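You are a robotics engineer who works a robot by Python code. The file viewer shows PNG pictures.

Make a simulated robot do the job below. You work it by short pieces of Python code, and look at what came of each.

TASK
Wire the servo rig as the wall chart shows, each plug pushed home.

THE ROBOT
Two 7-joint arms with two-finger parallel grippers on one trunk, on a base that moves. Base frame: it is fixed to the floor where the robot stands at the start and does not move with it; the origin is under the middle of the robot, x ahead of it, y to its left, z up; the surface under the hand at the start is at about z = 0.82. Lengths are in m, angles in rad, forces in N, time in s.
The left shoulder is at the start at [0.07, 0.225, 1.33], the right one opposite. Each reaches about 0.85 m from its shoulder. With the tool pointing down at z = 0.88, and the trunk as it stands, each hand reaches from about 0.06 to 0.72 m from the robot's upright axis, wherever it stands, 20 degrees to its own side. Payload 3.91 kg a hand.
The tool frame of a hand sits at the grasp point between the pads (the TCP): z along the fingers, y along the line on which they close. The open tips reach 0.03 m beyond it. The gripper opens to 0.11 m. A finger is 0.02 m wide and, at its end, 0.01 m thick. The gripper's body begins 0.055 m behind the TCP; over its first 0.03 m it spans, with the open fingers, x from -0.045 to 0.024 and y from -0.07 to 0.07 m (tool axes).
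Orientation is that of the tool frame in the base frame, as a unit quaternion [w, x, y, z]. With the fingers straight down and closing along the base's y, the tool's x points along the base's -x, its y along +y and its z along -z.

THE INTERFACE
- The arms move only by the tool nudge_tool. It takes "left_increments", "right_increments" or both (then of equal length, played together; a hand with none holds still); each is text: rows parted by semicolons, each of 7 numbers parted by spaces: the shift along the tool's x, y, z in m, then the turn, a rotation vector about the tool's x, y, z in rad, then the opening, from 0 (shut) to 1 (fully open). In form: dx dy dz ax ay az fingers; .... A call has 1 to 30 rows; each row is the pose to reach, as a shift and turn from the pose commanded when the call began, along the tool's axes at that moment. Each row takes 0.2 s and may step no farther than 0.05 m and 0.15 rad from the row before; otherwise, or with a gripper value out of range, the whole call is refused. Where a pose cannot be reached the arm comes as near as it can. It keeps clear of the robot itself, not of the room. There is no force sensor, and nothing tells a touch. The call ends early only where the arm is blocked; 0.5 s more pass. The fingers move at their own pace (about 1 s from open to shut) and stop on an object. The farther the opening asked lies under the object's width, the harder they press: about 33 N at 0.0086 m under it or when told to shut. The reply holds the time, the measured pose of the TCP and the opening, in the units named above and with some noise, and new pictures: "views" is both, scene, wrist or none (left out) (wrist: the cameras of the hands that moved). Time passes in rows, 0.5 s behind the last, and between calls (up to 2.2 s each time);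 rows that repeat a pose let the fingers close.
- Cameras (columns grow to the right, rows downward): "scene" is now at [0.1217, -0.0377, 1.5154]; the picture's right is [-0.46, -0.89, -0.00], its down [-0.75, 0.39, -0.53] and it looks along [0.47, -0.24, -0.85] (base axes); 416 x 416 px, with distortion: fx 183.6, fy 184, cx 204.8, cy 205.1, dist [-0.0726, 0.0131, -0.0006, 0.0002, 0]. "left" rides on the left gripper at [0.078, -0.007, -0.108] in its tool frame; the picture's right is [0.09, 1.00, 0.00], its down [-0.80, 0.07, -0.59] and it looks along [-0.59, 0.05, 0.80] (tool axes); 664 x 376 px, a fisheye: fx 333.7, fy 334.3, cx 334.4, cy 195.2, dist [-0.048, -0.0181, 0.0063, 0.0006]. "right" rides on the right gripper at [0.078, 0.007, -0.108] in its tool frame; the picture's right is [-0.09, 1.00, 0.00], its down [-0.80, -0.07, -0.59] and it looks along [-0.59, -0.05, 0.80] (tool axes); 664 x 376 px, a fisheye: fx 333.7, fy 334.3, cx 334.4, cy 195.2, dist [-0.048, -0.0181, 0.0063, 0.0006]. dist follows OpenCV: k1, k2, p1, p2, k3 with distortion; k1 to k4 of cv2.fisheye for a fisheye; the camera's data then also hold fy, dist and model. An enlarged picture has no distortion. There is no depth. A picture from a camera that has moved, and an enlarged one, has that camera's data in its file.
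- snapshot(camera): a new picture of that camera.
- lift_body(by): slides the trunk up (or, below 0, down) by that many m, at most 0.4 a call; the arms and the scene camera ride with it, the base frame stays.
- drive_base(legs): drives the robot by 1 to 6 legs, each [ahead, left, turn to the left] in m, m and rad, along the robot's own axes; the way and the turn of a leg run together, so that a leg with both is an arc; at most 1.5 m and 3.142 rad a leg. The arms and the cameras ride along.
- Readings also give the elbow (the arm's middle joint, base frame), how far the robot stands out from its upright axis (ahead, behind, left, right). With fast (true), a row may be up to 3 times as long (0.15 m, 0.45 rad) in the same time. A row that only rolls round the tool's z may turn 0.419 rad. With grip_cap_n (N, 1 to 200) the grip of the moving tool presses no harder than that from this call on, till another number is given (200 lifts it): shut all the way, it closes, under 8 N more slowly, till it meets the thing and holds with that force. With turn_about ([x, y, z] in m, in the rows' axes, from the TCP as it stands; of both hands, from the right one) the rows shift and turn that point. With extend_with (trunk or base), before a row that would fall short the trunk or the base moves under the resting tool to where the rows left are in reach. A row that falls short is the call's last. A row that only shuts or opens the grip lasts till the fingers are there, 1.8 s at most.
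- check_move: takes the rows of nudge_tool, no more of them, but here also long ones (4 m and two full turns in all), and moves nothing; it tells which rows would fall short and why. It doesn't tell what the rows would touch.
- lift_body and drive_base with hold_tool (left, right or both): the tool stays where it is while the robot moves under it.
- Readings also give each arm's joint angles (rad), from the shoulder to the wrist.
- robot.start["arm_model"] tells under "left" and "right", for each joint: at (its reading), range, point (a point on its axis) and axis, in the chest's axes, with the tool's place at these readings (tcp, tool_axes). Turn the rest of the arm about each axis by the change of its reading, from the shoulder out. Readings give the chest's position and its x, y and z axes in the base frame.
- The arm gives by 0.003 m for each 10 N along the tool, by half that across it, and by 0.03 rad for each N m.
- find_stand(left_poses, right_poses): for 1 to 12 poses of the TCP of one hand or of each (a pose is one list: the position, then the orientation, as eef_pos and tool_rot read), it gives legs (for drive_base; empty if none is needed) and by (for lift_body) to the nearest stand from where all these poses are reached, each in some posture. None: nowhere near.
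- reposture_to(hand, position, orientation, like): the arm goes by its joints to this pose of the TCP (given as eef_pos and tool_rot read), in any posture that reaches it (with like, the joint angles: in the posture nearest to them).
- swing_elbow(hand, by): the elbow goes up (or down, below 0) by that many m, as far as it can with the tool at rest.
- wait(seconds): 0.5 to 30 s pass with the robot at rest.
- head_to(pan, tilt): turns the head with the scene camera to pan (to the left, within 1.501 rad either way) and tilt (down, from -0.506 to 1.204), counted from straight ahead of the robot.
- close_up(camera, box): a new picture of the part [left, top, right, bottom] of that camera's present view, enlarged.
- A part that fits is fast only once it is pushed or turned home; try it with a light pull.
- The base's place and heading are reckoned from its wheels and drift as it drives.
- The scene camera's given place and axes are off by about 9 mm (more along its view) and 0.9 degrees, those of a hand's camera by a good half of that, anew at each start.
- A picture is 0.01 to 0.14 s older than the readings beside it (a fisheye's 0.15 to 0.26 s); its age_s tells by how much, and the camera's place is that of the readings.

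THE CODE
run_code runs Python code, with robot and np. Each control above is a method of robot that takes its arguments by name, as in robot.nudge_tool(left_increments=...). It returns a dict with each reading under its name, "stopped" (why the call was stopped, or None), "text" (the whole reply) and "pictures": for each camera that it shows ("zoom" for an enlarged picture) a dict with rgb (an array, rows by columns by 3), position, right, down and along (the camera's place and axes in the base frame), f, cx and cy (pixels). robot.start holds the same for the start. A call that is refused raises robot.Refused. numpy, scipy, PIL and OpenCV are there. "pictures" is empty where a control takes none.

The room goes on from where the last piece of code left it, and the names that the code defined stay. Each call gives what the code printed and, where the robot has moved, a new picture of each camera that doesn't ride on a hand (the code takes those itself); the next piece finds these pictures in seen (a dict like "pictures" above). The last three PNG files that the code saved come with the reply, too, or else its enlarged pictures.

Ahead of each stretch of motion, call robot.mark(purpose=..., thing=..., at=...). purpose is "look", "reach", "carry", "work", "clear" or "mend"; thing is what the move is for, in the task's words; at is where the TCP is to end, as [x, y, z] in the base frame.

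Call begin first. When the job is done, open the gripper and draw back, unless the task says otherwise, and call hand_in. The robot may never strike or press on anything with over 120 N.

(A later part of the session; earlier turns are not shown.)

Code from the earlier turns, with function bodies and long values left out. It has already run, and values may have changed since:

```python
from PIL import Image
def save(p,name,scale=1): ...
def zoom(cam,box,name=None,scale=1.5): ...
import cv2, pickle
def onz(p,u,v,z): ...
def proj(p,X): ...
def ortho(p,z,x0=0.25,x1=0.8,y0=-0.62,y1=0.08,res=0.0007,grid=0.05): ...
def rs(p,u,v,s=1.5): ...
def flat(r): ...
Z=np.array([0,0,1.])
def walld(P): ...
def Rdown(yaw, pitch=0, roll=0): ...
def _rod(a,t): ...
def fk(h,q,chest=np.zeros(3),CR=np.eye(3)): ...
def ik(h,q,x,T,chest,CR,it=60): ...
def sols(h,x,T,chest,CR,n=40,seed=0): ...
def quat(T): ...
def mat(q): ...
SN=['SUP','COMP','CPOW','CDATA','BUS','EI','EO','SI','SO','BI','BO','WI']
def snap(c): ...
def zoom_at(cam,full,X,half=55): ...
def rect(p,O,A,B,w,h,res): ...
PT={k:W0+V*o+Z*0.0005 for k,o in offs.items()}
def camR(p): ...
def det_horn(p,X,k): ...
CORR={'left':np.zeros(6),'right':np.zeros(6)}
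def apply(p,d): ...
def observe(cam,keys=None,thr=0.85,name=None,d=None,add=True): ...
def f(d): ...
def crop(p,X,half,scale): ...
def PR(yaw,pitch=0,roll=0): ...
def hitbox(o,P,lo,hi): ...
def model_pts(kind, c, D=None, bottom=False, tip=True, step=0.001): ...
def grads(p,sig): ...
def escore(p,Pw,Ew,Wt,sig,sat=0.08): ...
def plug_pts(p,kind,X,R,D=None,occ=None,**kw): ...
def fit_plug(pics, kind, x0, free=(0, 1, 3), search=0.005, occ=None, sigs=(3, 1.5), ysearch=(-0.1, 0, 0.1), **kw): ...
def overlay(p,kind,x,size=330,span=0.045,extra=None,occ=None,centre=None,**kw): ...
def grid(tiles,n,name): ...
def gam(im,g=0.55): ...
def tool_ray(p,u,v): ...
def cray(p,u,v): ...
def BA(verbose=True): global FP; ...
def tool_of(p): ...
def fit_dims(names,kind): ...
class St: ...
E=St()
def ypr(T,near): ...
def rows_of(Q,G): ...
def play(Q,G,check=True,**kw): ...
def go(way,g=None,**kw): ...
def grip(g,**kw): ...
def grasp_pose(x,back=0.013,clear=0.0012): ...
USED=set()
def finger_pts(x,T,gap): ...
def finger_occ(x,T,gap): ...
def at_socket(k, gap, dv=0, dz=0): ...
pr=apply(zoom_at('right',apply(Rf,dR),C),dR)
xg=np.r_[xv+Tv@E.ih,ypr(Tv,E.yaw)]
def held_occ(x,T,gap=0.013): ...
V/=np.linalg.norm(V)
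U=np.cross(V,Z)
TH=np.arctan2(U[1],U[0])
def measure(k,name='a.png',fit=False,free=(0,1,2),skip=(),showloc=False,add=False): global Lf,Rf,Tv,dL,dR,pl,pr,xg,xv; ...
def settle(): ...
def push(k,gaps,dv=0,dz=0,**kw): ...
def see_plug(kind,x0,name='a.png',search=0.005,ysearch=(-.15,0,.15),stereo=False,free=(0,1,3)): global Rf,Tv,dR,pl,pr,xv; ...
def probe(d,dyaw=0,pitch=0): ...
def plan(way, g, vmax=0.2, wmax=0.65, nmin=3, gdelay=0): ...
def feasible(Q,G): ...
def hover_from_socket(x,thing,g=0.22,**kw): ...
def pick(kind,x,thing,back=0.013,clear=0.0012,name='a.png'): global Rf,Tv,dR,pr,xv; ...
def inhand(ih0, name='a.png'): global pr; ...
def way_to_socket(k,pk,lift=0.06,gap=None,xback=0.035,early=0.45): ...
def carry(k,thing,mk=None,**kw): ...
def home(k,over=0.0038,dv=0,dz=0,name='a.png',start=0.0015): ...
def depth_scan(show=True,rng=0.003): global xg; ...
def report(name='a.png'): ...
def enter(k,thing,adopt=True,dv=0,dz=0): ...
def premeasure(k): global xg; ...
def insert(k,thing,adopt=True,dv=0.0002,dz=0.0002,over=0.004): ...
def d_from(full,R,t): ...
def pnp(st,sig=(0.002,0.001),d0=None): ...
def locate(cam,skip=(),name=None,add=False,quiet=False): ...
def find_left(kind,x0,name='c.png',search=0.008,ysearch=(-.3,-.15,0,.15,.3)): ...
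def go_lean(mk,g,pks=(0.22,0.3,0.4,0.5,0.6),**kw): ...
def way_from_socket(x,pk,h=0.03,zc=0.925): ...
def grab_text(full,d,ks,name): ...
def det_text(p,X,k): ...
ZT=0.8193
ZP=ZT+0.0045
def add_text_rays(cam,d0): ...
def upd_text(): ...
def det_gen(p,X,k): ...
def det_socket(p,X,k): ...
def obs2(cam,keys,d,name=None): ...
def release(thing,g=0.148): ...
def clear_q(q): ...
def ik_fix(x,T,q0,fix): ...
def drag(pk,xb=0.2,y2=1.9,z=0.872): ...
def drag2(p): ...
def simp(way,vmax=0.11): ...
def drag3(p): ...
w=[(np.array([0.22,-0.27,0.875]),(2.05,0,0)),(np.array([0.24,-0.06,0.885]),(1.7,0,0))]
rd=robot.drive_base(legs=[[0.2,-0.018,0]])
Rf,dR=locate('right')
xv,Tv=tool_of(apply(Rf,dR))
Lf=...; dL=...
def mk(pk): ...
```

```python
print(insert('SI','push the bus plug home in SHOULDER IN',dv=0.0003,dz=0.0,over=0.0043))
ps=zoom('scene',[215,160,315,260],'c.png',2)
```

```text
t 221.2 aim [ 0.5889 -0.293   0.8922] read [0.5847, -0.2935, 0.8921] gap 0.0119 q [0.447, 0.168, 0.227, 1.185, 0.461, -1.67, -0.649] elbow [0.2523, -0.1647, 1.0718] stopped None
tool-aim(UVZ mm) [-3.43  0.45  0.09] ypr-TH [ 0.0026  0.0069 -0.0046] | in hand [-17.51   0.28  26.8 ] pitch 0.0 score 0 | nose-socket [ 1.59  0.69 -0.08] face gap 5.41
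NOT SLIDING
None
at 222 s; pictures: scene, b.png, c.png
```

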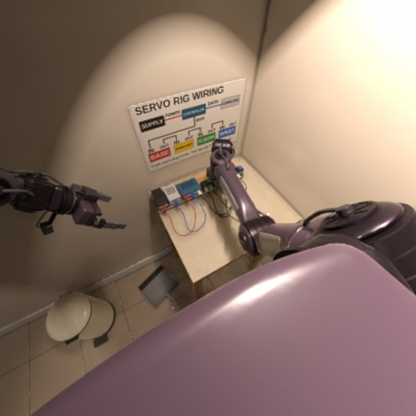

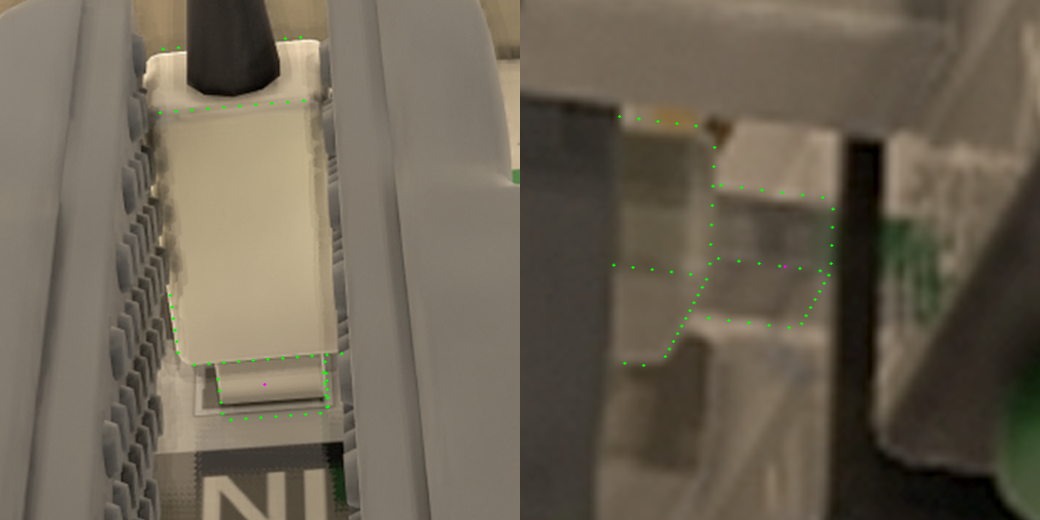

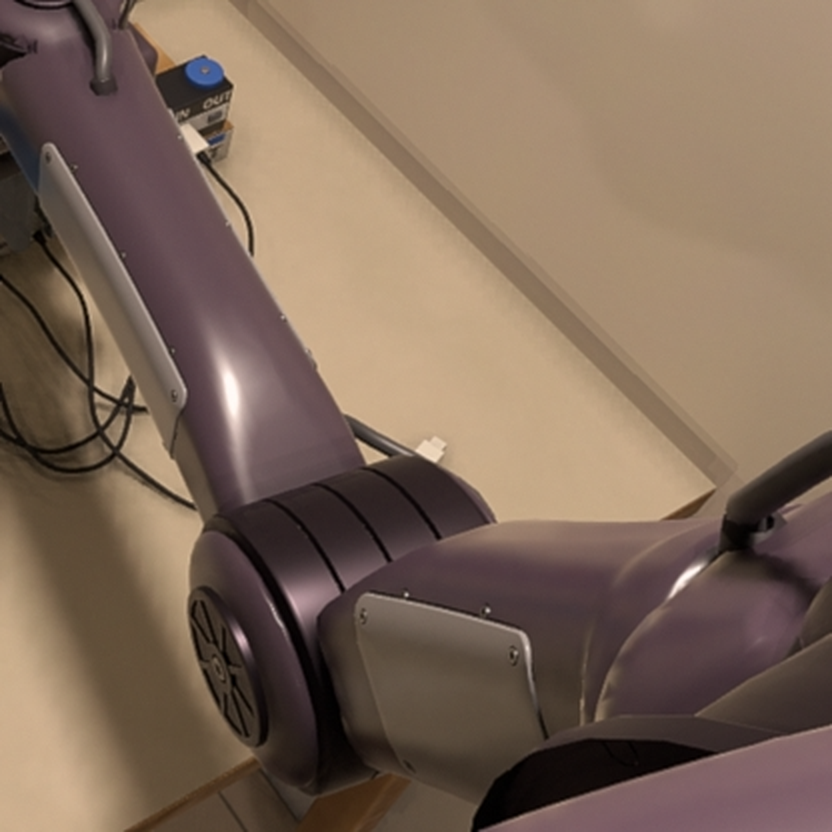

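```python
push('SI',[0.0018,0.0003],dv=-0.0003,dz=0.0);settle()
d=measure('SI',skip=['SI'],name='b.png')
if d[0]>0.0022:
    d=home('SI',dv=-0.0002,dz=0.0,start=0,over=0.0045)
```

```text
t 222.5 aim [ 0.5903 -0.2938  0.8922] read [0.5863, -0.2941, 0.8926] gap 0.0119 q [0.456, 0.169, 0.227, 1.173, 0.459, -1.669, -0.649] elbow [0.2559, -0.1652, 1.0734] stopped None
tool-aim(UVZ mm) [-3.62  0.54  0.13] ypr-TH [ 0.0033  0.0099 -0.004 ] | in hand [-17.51   0.28  26.8 ] pitch 0.0 score 0 | nose-socket [ 2.81  0.22 -0.11] face gap 4.19
t 224.4 aim [ 0.5893 -0.2936  0.8922] read [0.5892, -0.2931, 0.8913] gap 0.0118 q [0.456, 0.166, 0.234, 1.18, 0.456, -1.663, -0.649] elbow [0.2573, -0.1629, 1.0726] stopped None
tool-aim(UVZ mm) [ 1.42  0.53 -0.03] ypr-TH [ 0.0022 -0.0022 -0.0016] | in hand [-17.51   0.28  26.8 ] pitch 0.0 score 0 | nose-socket [7.18 0.34 0.03] face gap -0.18
at 225 s; pictures: scene, b.png, a.png
```

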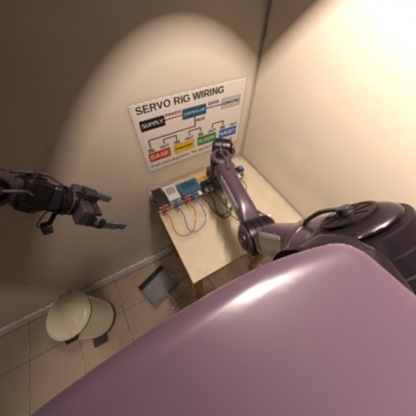

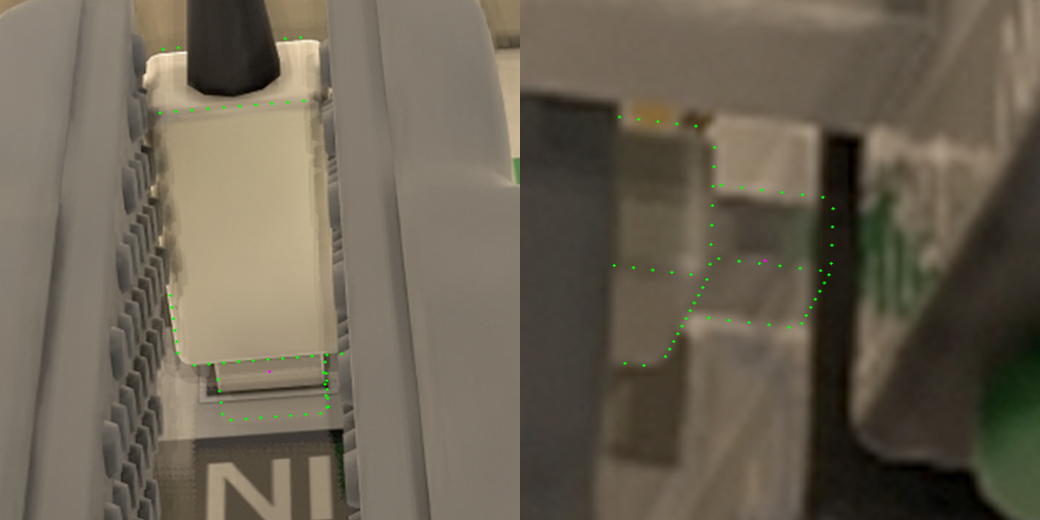

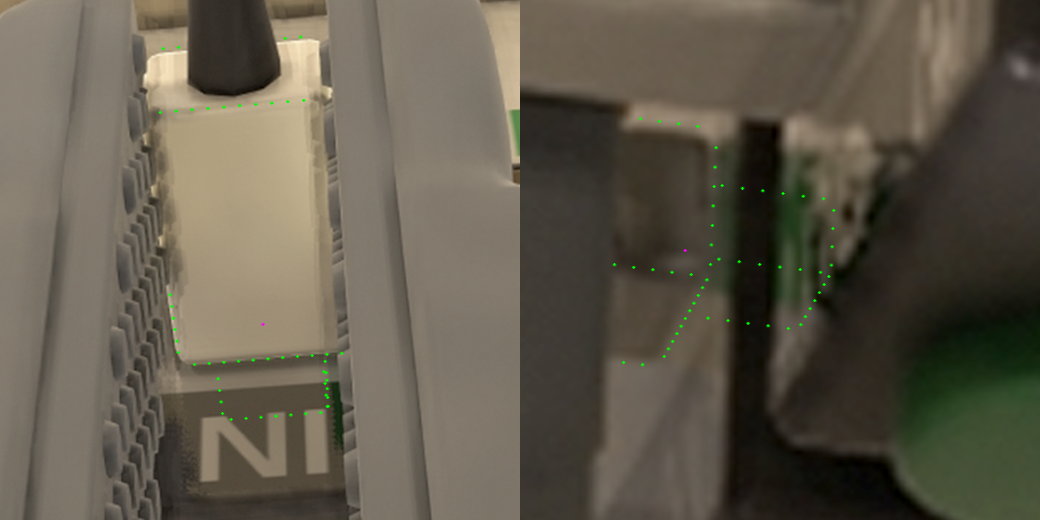

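```python
USED.add('SI')
ps=zoom('scene',[215,160,315,260],'c.png',2)
off=np.array([714,490])/2-proj(ps,[0.2569,-0.515,ZT])[0];print(off)
A=onz(ps,*(np.array([441,440])/2-off),ZP+0.002);B=onz(ps,*(np.array([430,451])/2-off),ZP+0.003);print(A,B,np.arctan2(*(A-B)[[1,0]]))
yaw=np.clip(np.arctan2(*(A-B)[[1,0]]),-1.5,-0.9)
xk=np.r_[A-PR(yaw)@[0.007,0,0.002],yaw,0,0];print(xk)
release('bus plug in SHOULDER IN')
robot.mark(purpose='reach',thing='far plug of the fourth black bus lead',at=grasp_pose(xk)[0].round(4).tolist())
if go_lean(lambda p:way_from_socket(xk,p,h=0.035,zc=0.93),0.22,vmax=0.17,gdelay=4):
    xk=see_plug('k',xk,search=0.008,ysearch=(-.3,-.15,0,.15,.3));save(Rf,'b.png',1.5)
```

```text
[ 8.4574 -7.6899]
[ 0.3625 -0.4102  0.8258] [ 0.3605 -0.3992  0.8268] -1.3913286036223391
[ 0.3612 -0.4033  0.8238 -1.3913  0.      0.    ]
gap 0.0158 None
lean 0.28
t 230.1 aim [ 0.3589 -0.3905  0.8855] read [0.3566, -0.3921, 0.8875] gap 0.0238 q [-0.045, 0.044, 0.749, 1.763, 0.333, -1.77, 0.318] elbow [0.1087, -0.1374, 1.0289] stopped None
right e [ 0.2  0.6  0.1  0.4 -0.  -0.3] {'BO': 0.04, 'tBO': 0.08, 'tWI': 0.17}
tool-aim [-2.5 -1.4  2.8] 
flat [ 0.3552 -0.4054  0.8238 -1.4103  0.      0.    ] 0.41 
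free [ 0.3548 -0.4017  0.8303 -1.4456  0.0259  0.1067] 0.51
at 231 s; pictures: scene, c.png, a.png, b.png
```

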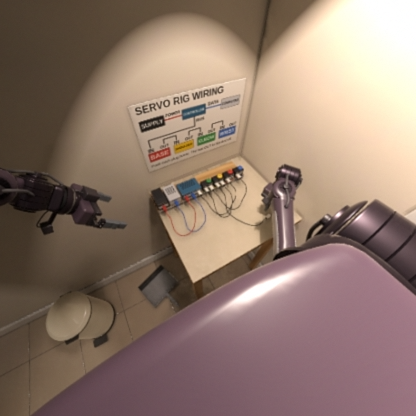

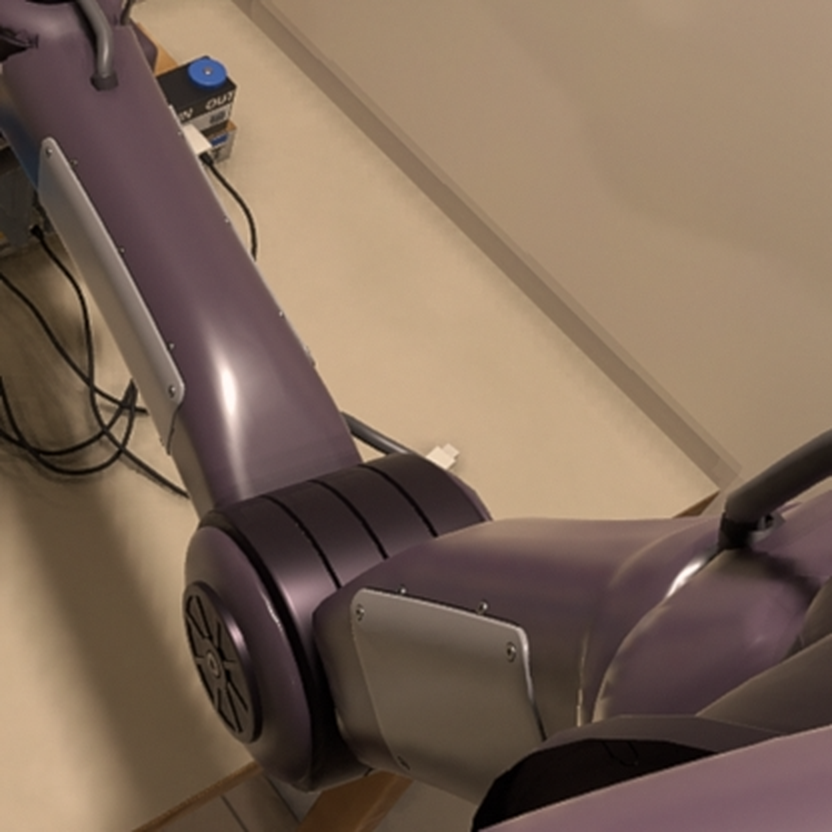

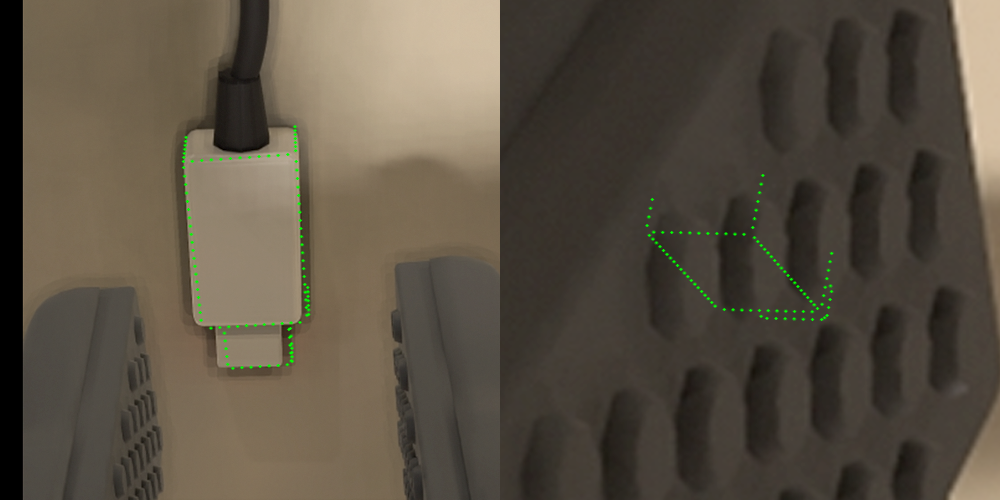

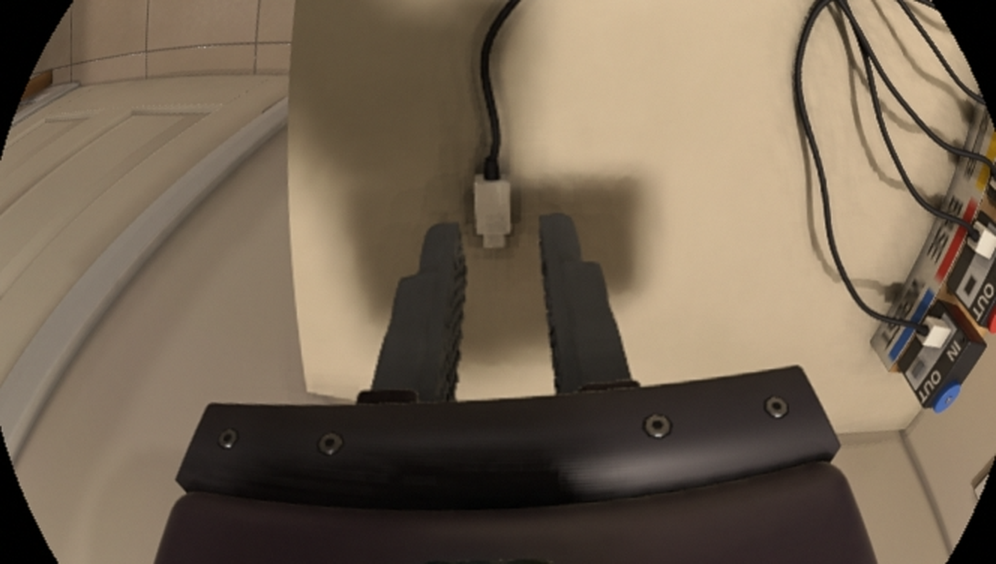

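```python
xk,s=fit_plug([pr],'k',xk,search=0.002,ysearch=(-.12,-.09,-.06,-.03,0));print(xk,s)
x2,s2=fit_plug([pr],'k',xk,search=0,free=(0,1,2,3));print(x2,s2)
Image.fromarray(overlay(pr,'k',xk,size=420,span=0.045)).save('d.png')
ok=s>0.5 and pick('k',xk,'far plug of the fourth black bus lead',back=0.014,clear=0.0013,name='b.png')
def mk(pk):
    P,o=at_socket('BO',0.0115,dv=-0.0012);x0=E.x.copy()
    return [(x0+Z*0.014,(E.yaw,-0.1*pk,0)),(np.array([0.41,-0.39,0.91]),(-1.0,-pk,0)),(np.array([0.5,-0.385,0.93]),(-0.4,-pk,0)),(P-U*0.012+Z*0.03,(TH-0.04,-0.7*pk,0)),(P-U*0.003+Z*0.013,(TH,-0.25*pk,0)),(P,o)]
if ok and carry('BO','bus plug to BASE OUT',mk=mk):
    premeasure('BO');save(Rf,'c.png',1.5)
```

```text
[ 0.3543 -0.4056  0.8238 -1.4582  0.      0.    ] 0.6940813070001424
[ 0.3543 -0.405   0.8248 -1.4601  0.      0.    ] 0.6963522772521304
t 231.8 aim [ 0.3527 -0.3917  0.8506] read [0.3537, -0.3929, 0.8504] gap 0.0242 q [-0.031, 0.012, 0.764, 1.674, 0.354, -1.656, 0.337] elbow [0.1127, -0.1265, 1.0276] stopped None
gap 0.0121 None
in hand [-13.71   0.08  26.7 ] 0.65
lean 0.28
t 236.5 aim [ 0.5752 -0.3785  0.8921] read [0.5761, -0.378, 0.8908] gap 0.012 q [0.49, 0.274, 0.48, 1.063, -0.155, -1.611, -0.305] elbow [0.2565, -0.2018, 1.085] stopped None
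right e [-0.2  0.5  2.6  0.6  1.1 -0.1] {'hE': 0.32, 'tCDATA': 0.12, 'tBUS': 0.08, 'tEI': 0.08, 'tSI': 0.05, 'tSO': 0.02, 'tEO': 0.07}
left e [ 0.1 -0.1  0.   0.1  0.   0.2] {'hS': 0.14, 'hE': 0.03, 'gA': 0.16, 'gB': 0.2, 'gC': 0.26, 'gD': 0.36, 'gE': 0.14, 'gF': 0.04, 'gG': 0.22, 'gH': 0.32, 'gI': 0.21}
tool-aim(UVZ mm) [ 1.6   1.28 -2.41] ypr-TH [ 0.0033 -0.0023 -0.0043] | in hand [-13.71   0.08  26.7 ] pitch 0.0 score 0 | nose-socket [-2.83  0.03 -2.37] face gap 9.83
scan [0.28 0.26 0.24 0.23 0.23 0.25 0.31 0.37 0.42 0.43 0.42 0.37 0.33 0.31 0.31 0.36 0.38 0.41 0.44 0.47 0.47] best 2.9 0.47
BO in hand [-15.49  -0.18  29.  ] nose-socket [-1.04 -0.23 -4.66]
at 237 s; pictures: scene, b.png, a.png, c.png
```

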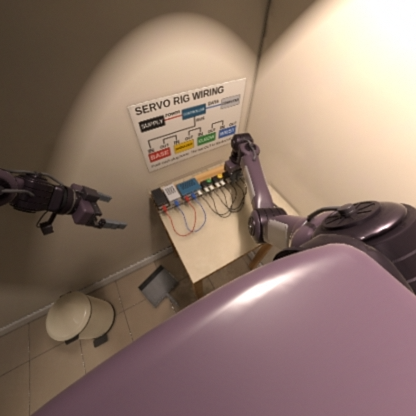

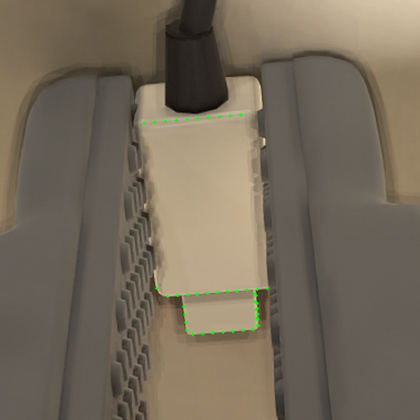

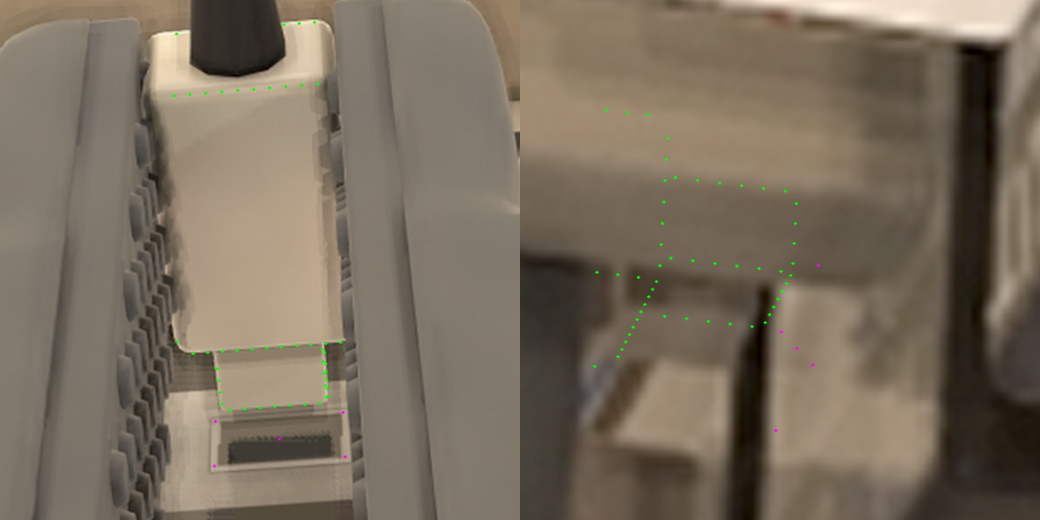

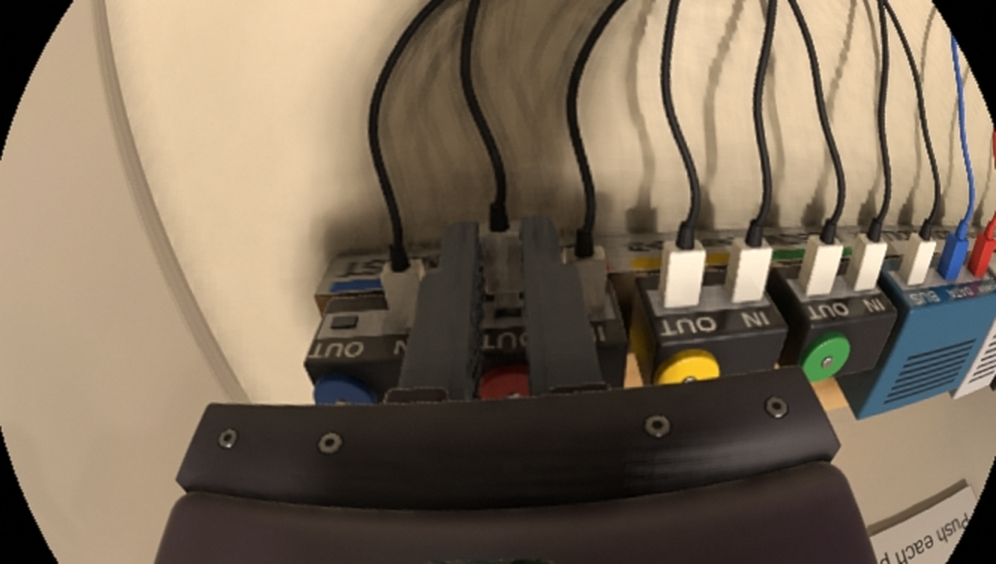

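```python
dr=xg[:3]+PR(*xg[3:])@[0.0049,0,0.0022]-pr['position'];dr/=np.linalg.norm(dr);xg[:3]-=dr*0.0029
_ho=held_occ
def held_occ(x,T,gap=0.013):
    o=_ho(x,T,gap);B=np.array([U,V,Z])
    def occ(p,P): return o(p,P)|hitbox(B@(p['position']-PT['BI']),(P-PT['BI'])@B.T,np.array([-0.022,-0.0068,-0.005]),np.array([0,0.0068,0.005]))
    return occ
depth_scan(rng=0.0018)
```

```text
scan [0.26 0.32 0.41 0.5  0.56 0.59 0.59 0.54 0.47 0.4  0.38 0.43 0.45] best -0.2 0.6
BO in hand [-13.61  -0.04  26.54] nose-socket [-2.93 -0.09 -2.21]
at 237 s; pictures: a.png
```

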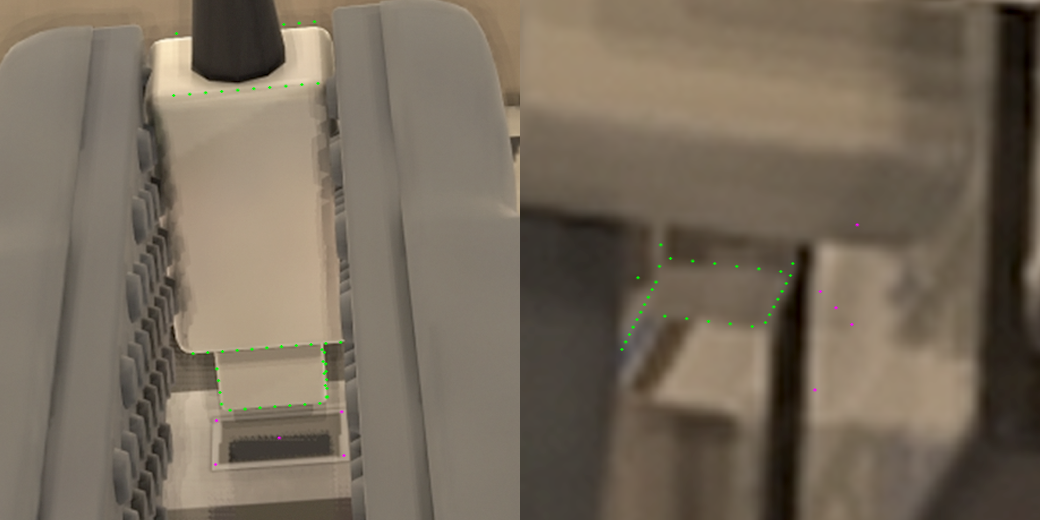

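```python
print(insert('BO','push the bus plug home in BASE OUT',dv=0.0,dz=0.0,over=0.0045))
```

```text
t 238.2 aim [ 0.5851 -0.3781  0.8919] read [0.581, -0.379, 0.8916] gap 0.012 q [0.527, 0.288, 0.463, 1.011, -0.148, -1.613, -0.3] elbow [0.2666, -0.2023, 1.0926] stopped None
tool-aim(UVZ mm) [-2.33 -0.12 -0.06] ypr-TH [-0.0038  0.0104  0.002 ] | in hand [-13.61  -0.04  26.54] pitch 0.0 score 0 | nose-socket [ 2.59 -0.15 -0.27] face gap 4.4
t 240.1 aim [ 0.5856 -0.3782  0.8917] read [0.5857, -0.3797, 0.8928] gap 0.012 q [0.536, 0.291, 0.457, 1.0, -0.147, -1.604, -0.298] elbow [0.2673, -0.2032, 1.0946] stopped None
tool-aim(UVZ mm) [ 1.68  0.07 -0.05] ypr-TH [-0.0027  0.002   0.0007] | in hand [-13.61  -0.04  26.54] pitch 0.0 score 0 | nose-socket [ 7.32 -0.04 -0.32] face gap -0.32
True
at 241 s; pictures: scene, b.png, a.png
```

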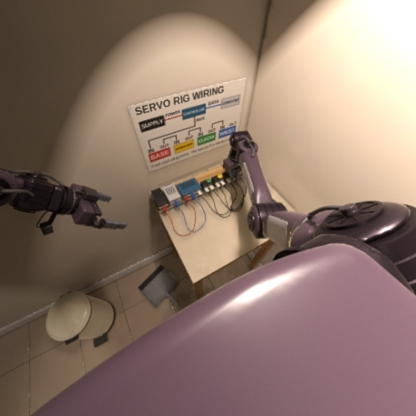

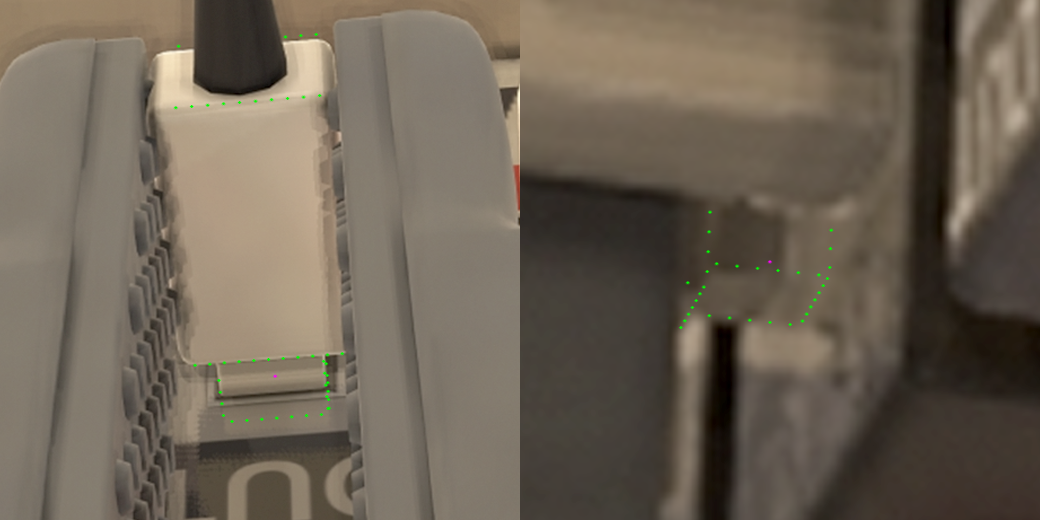

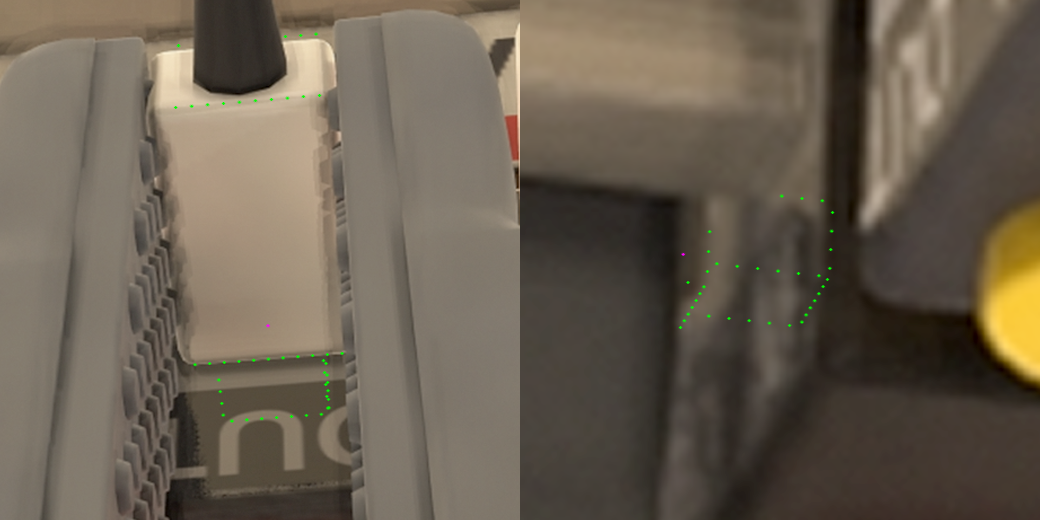

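```python
release('bus plug in BASE OUT')
Wend=np.array([0.5,-0.3,0.985])
robot.mark(purpose='clear',thing='right hand away from the rig',at=Wend.tolist())
def mk(p): return [(E.x+Z*0.015-U*0.002,(E.yaw,-0.3*p,0)),(E.x+Z*0.045-U*0.025+V*0.01,(E.yaw,-0.85*p,0)),(Wend,(TH,-p,0))]
go_lean(mk,1.0,pks=(0.4,0.5,0.6),vmax=0.14,gdelay=4)
Rf,dR=locate('right');Lf,dL=locate('left')
save(Rf,'a.png',1.5);zoom('scene',[145,140,275,270],'b.png',2.2)
Lc=apply(Lf,dL);p=zoom('left',[285,70,435,220],'c.png',1.5)
```

```text
gap 0.0158 None
lean 0.46
t 244.8 aim [ 0.4867 -0.2988  0.9819] read [0.4868, -0.2988, 0.984] gap 0.1099 q [0.101, -0.187, 0.572, 2.019, 0.469, -1.595, -0.984] elbow [0.1545, -0.0651, 1.0359] stopped None
right e [-0.6 -0.2  1.8  1.6  0.5  0.4] {'hS': 0.12, 'tSUP': 0.11, 'tCOMP': 0.12, 'tCPOW': 0.05, 'tCDATA': 0.05, 'tEI': 0.16, 'tSI': 0.06, 'tSO': 0.09, 'tBI': 0.06, 'tBO': 0.01, 'tWI': 0.08, 'tEO': 0.08}
left e [-0.7 -0.1 -0.1 -0.1 -0.4 -0.6] {'hW': 0.18, 'hB': 0.15, 'hS': 0.2, 'hE': 0.03, 'gA': 0.22, 'gB': 0.17, 'gC': 0.14, 'gD': 0.45, 'gE': 0.2, 'gF': 0.11, 'gG': 0.25, 'gH': 0.27, 'gI': 0.24}
at 245 s; pictures: scene, a.png, b.png, c.png
```

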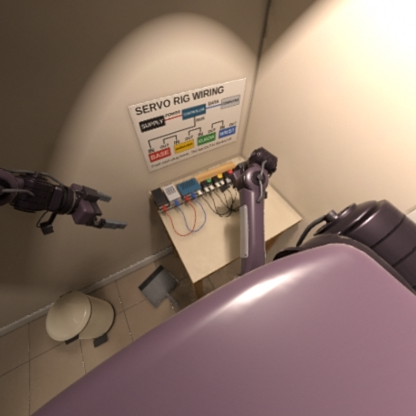

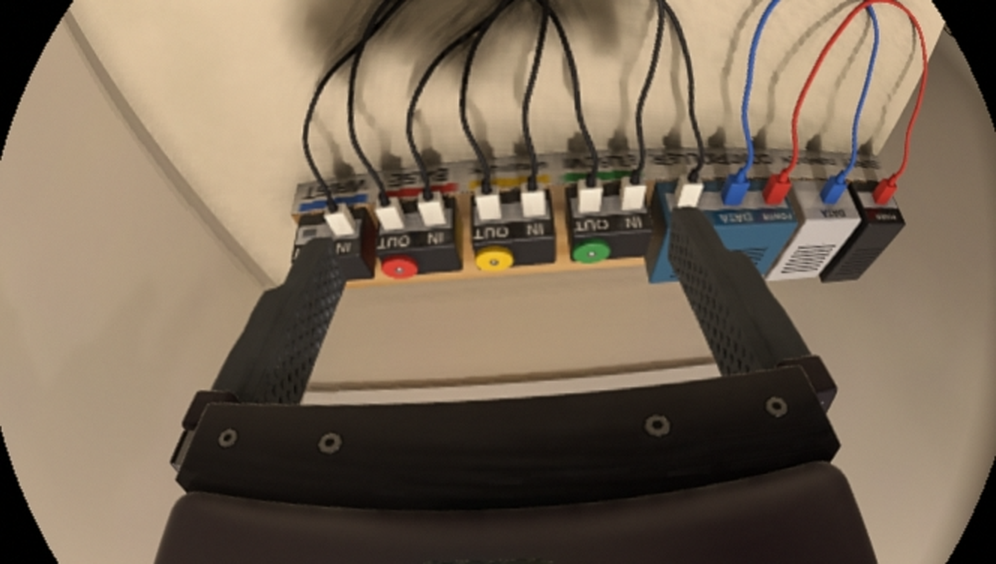

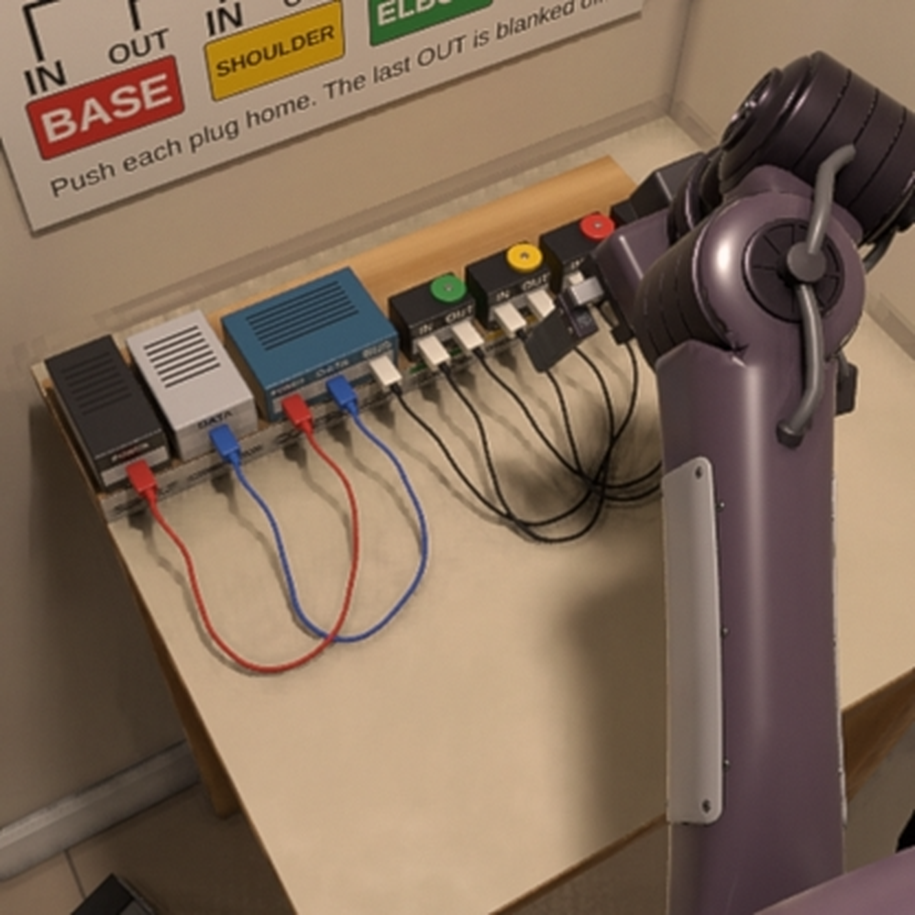

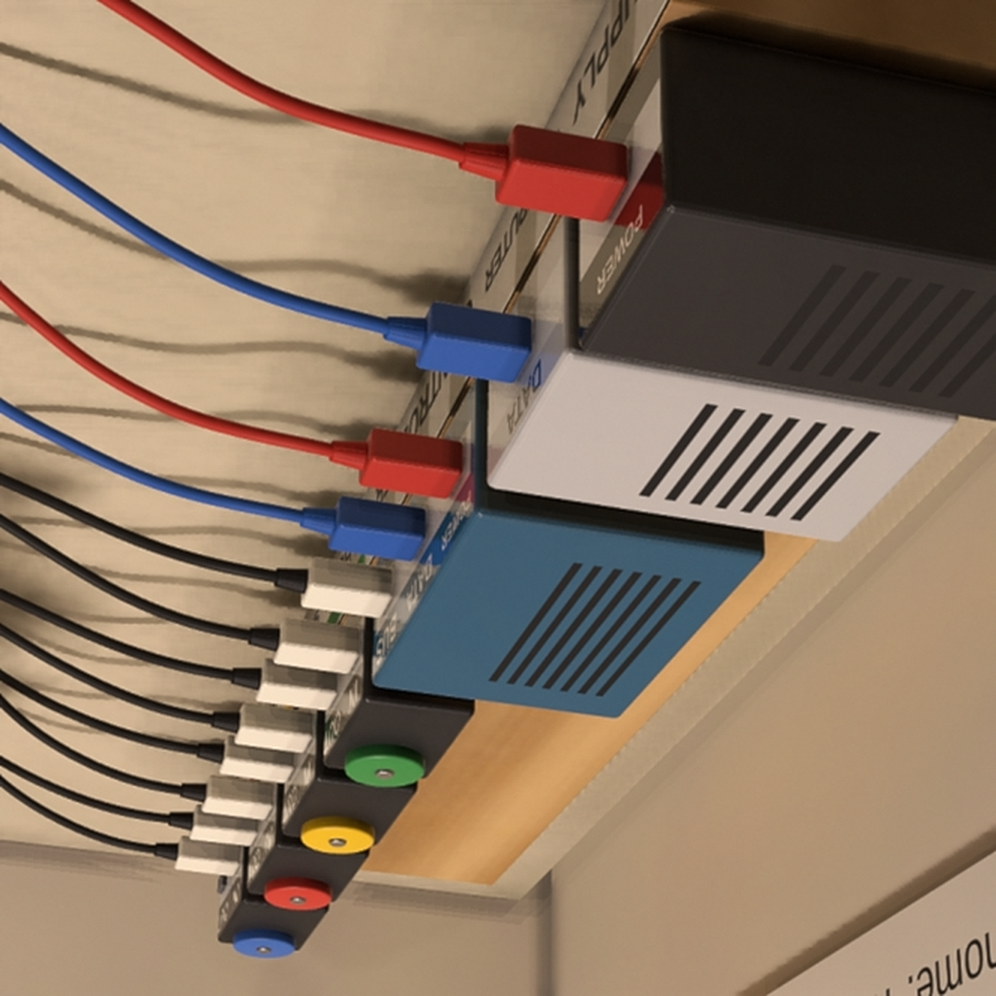

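```python
Rc=apply(Rf,dR);Lc=apply(Lf,dL);tl=[]
for k in SN:
    kind={'SUP':'r','CPOW':'r','COMP':'b','CDATA':'b'}.get(k,'k');x0=np.r_[PT[k],TH,0,0];C=PT[k]-U*0.011
    p1=apply(zoom_at('right',Rc,C),dR);p2=apply(zoom_at('left',Lc,C),dL)
    gs=np.arange(-0.001,0.004,0.0001);sc=[]
    M=[plug_pts(p,kind,x0[:3],PR(TH),tip=False) for p in (p1,p2)]
    for g in gs: sc.append(sum(escore(p,m[0]@PR(TH).T+PT[k]-U*g,m[1]@PR(TH).T,m[2],1.5) for p,m in zip((p1,p2),M)))
    print(k,'gap mm',round(gs[int(np.argmax(sc))]*1000,1))
    im=overlay(p1,kind,x0,size=260,span=0.04,tip=False);cv2.putText(im,k,(2,14),0,0.5,(255,255,0),1);tl.append(im)
grid(tl,4,'a.png');print(E.rd['right_finger_gap'],E.rd['left_finger_gap'])
```

```text
SUP gap mm -0.3
COMP gap mm -0.4
CPOW gap mm -0.3
CDATA gap mm -0.3
BUS gap mm 0.1
EI gap mm 0.0
EO gap mm 0.0
SI gap mm 0.0
SO gap mm 0.1
BI gap mm 0.1
BO gap mm 0.0
WI gap mm -0.1
0.1099 0.1103
at 245 s; pictures: a.png
```

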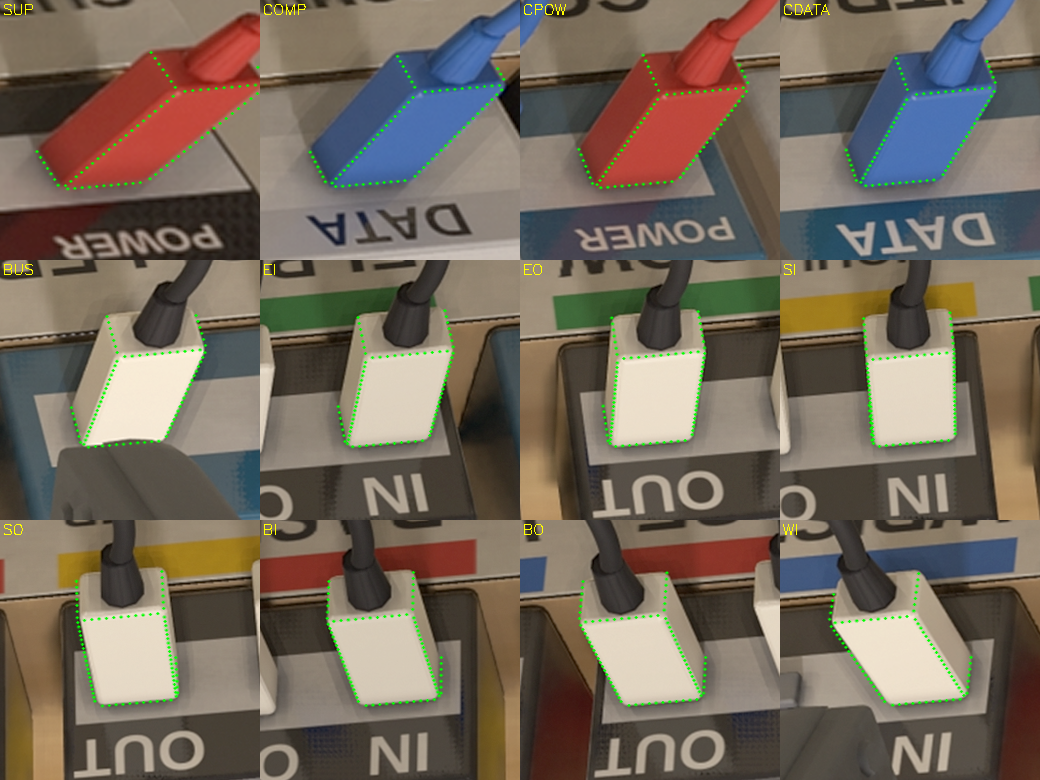

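Request:
hand_in()

```text
Handed in.
```

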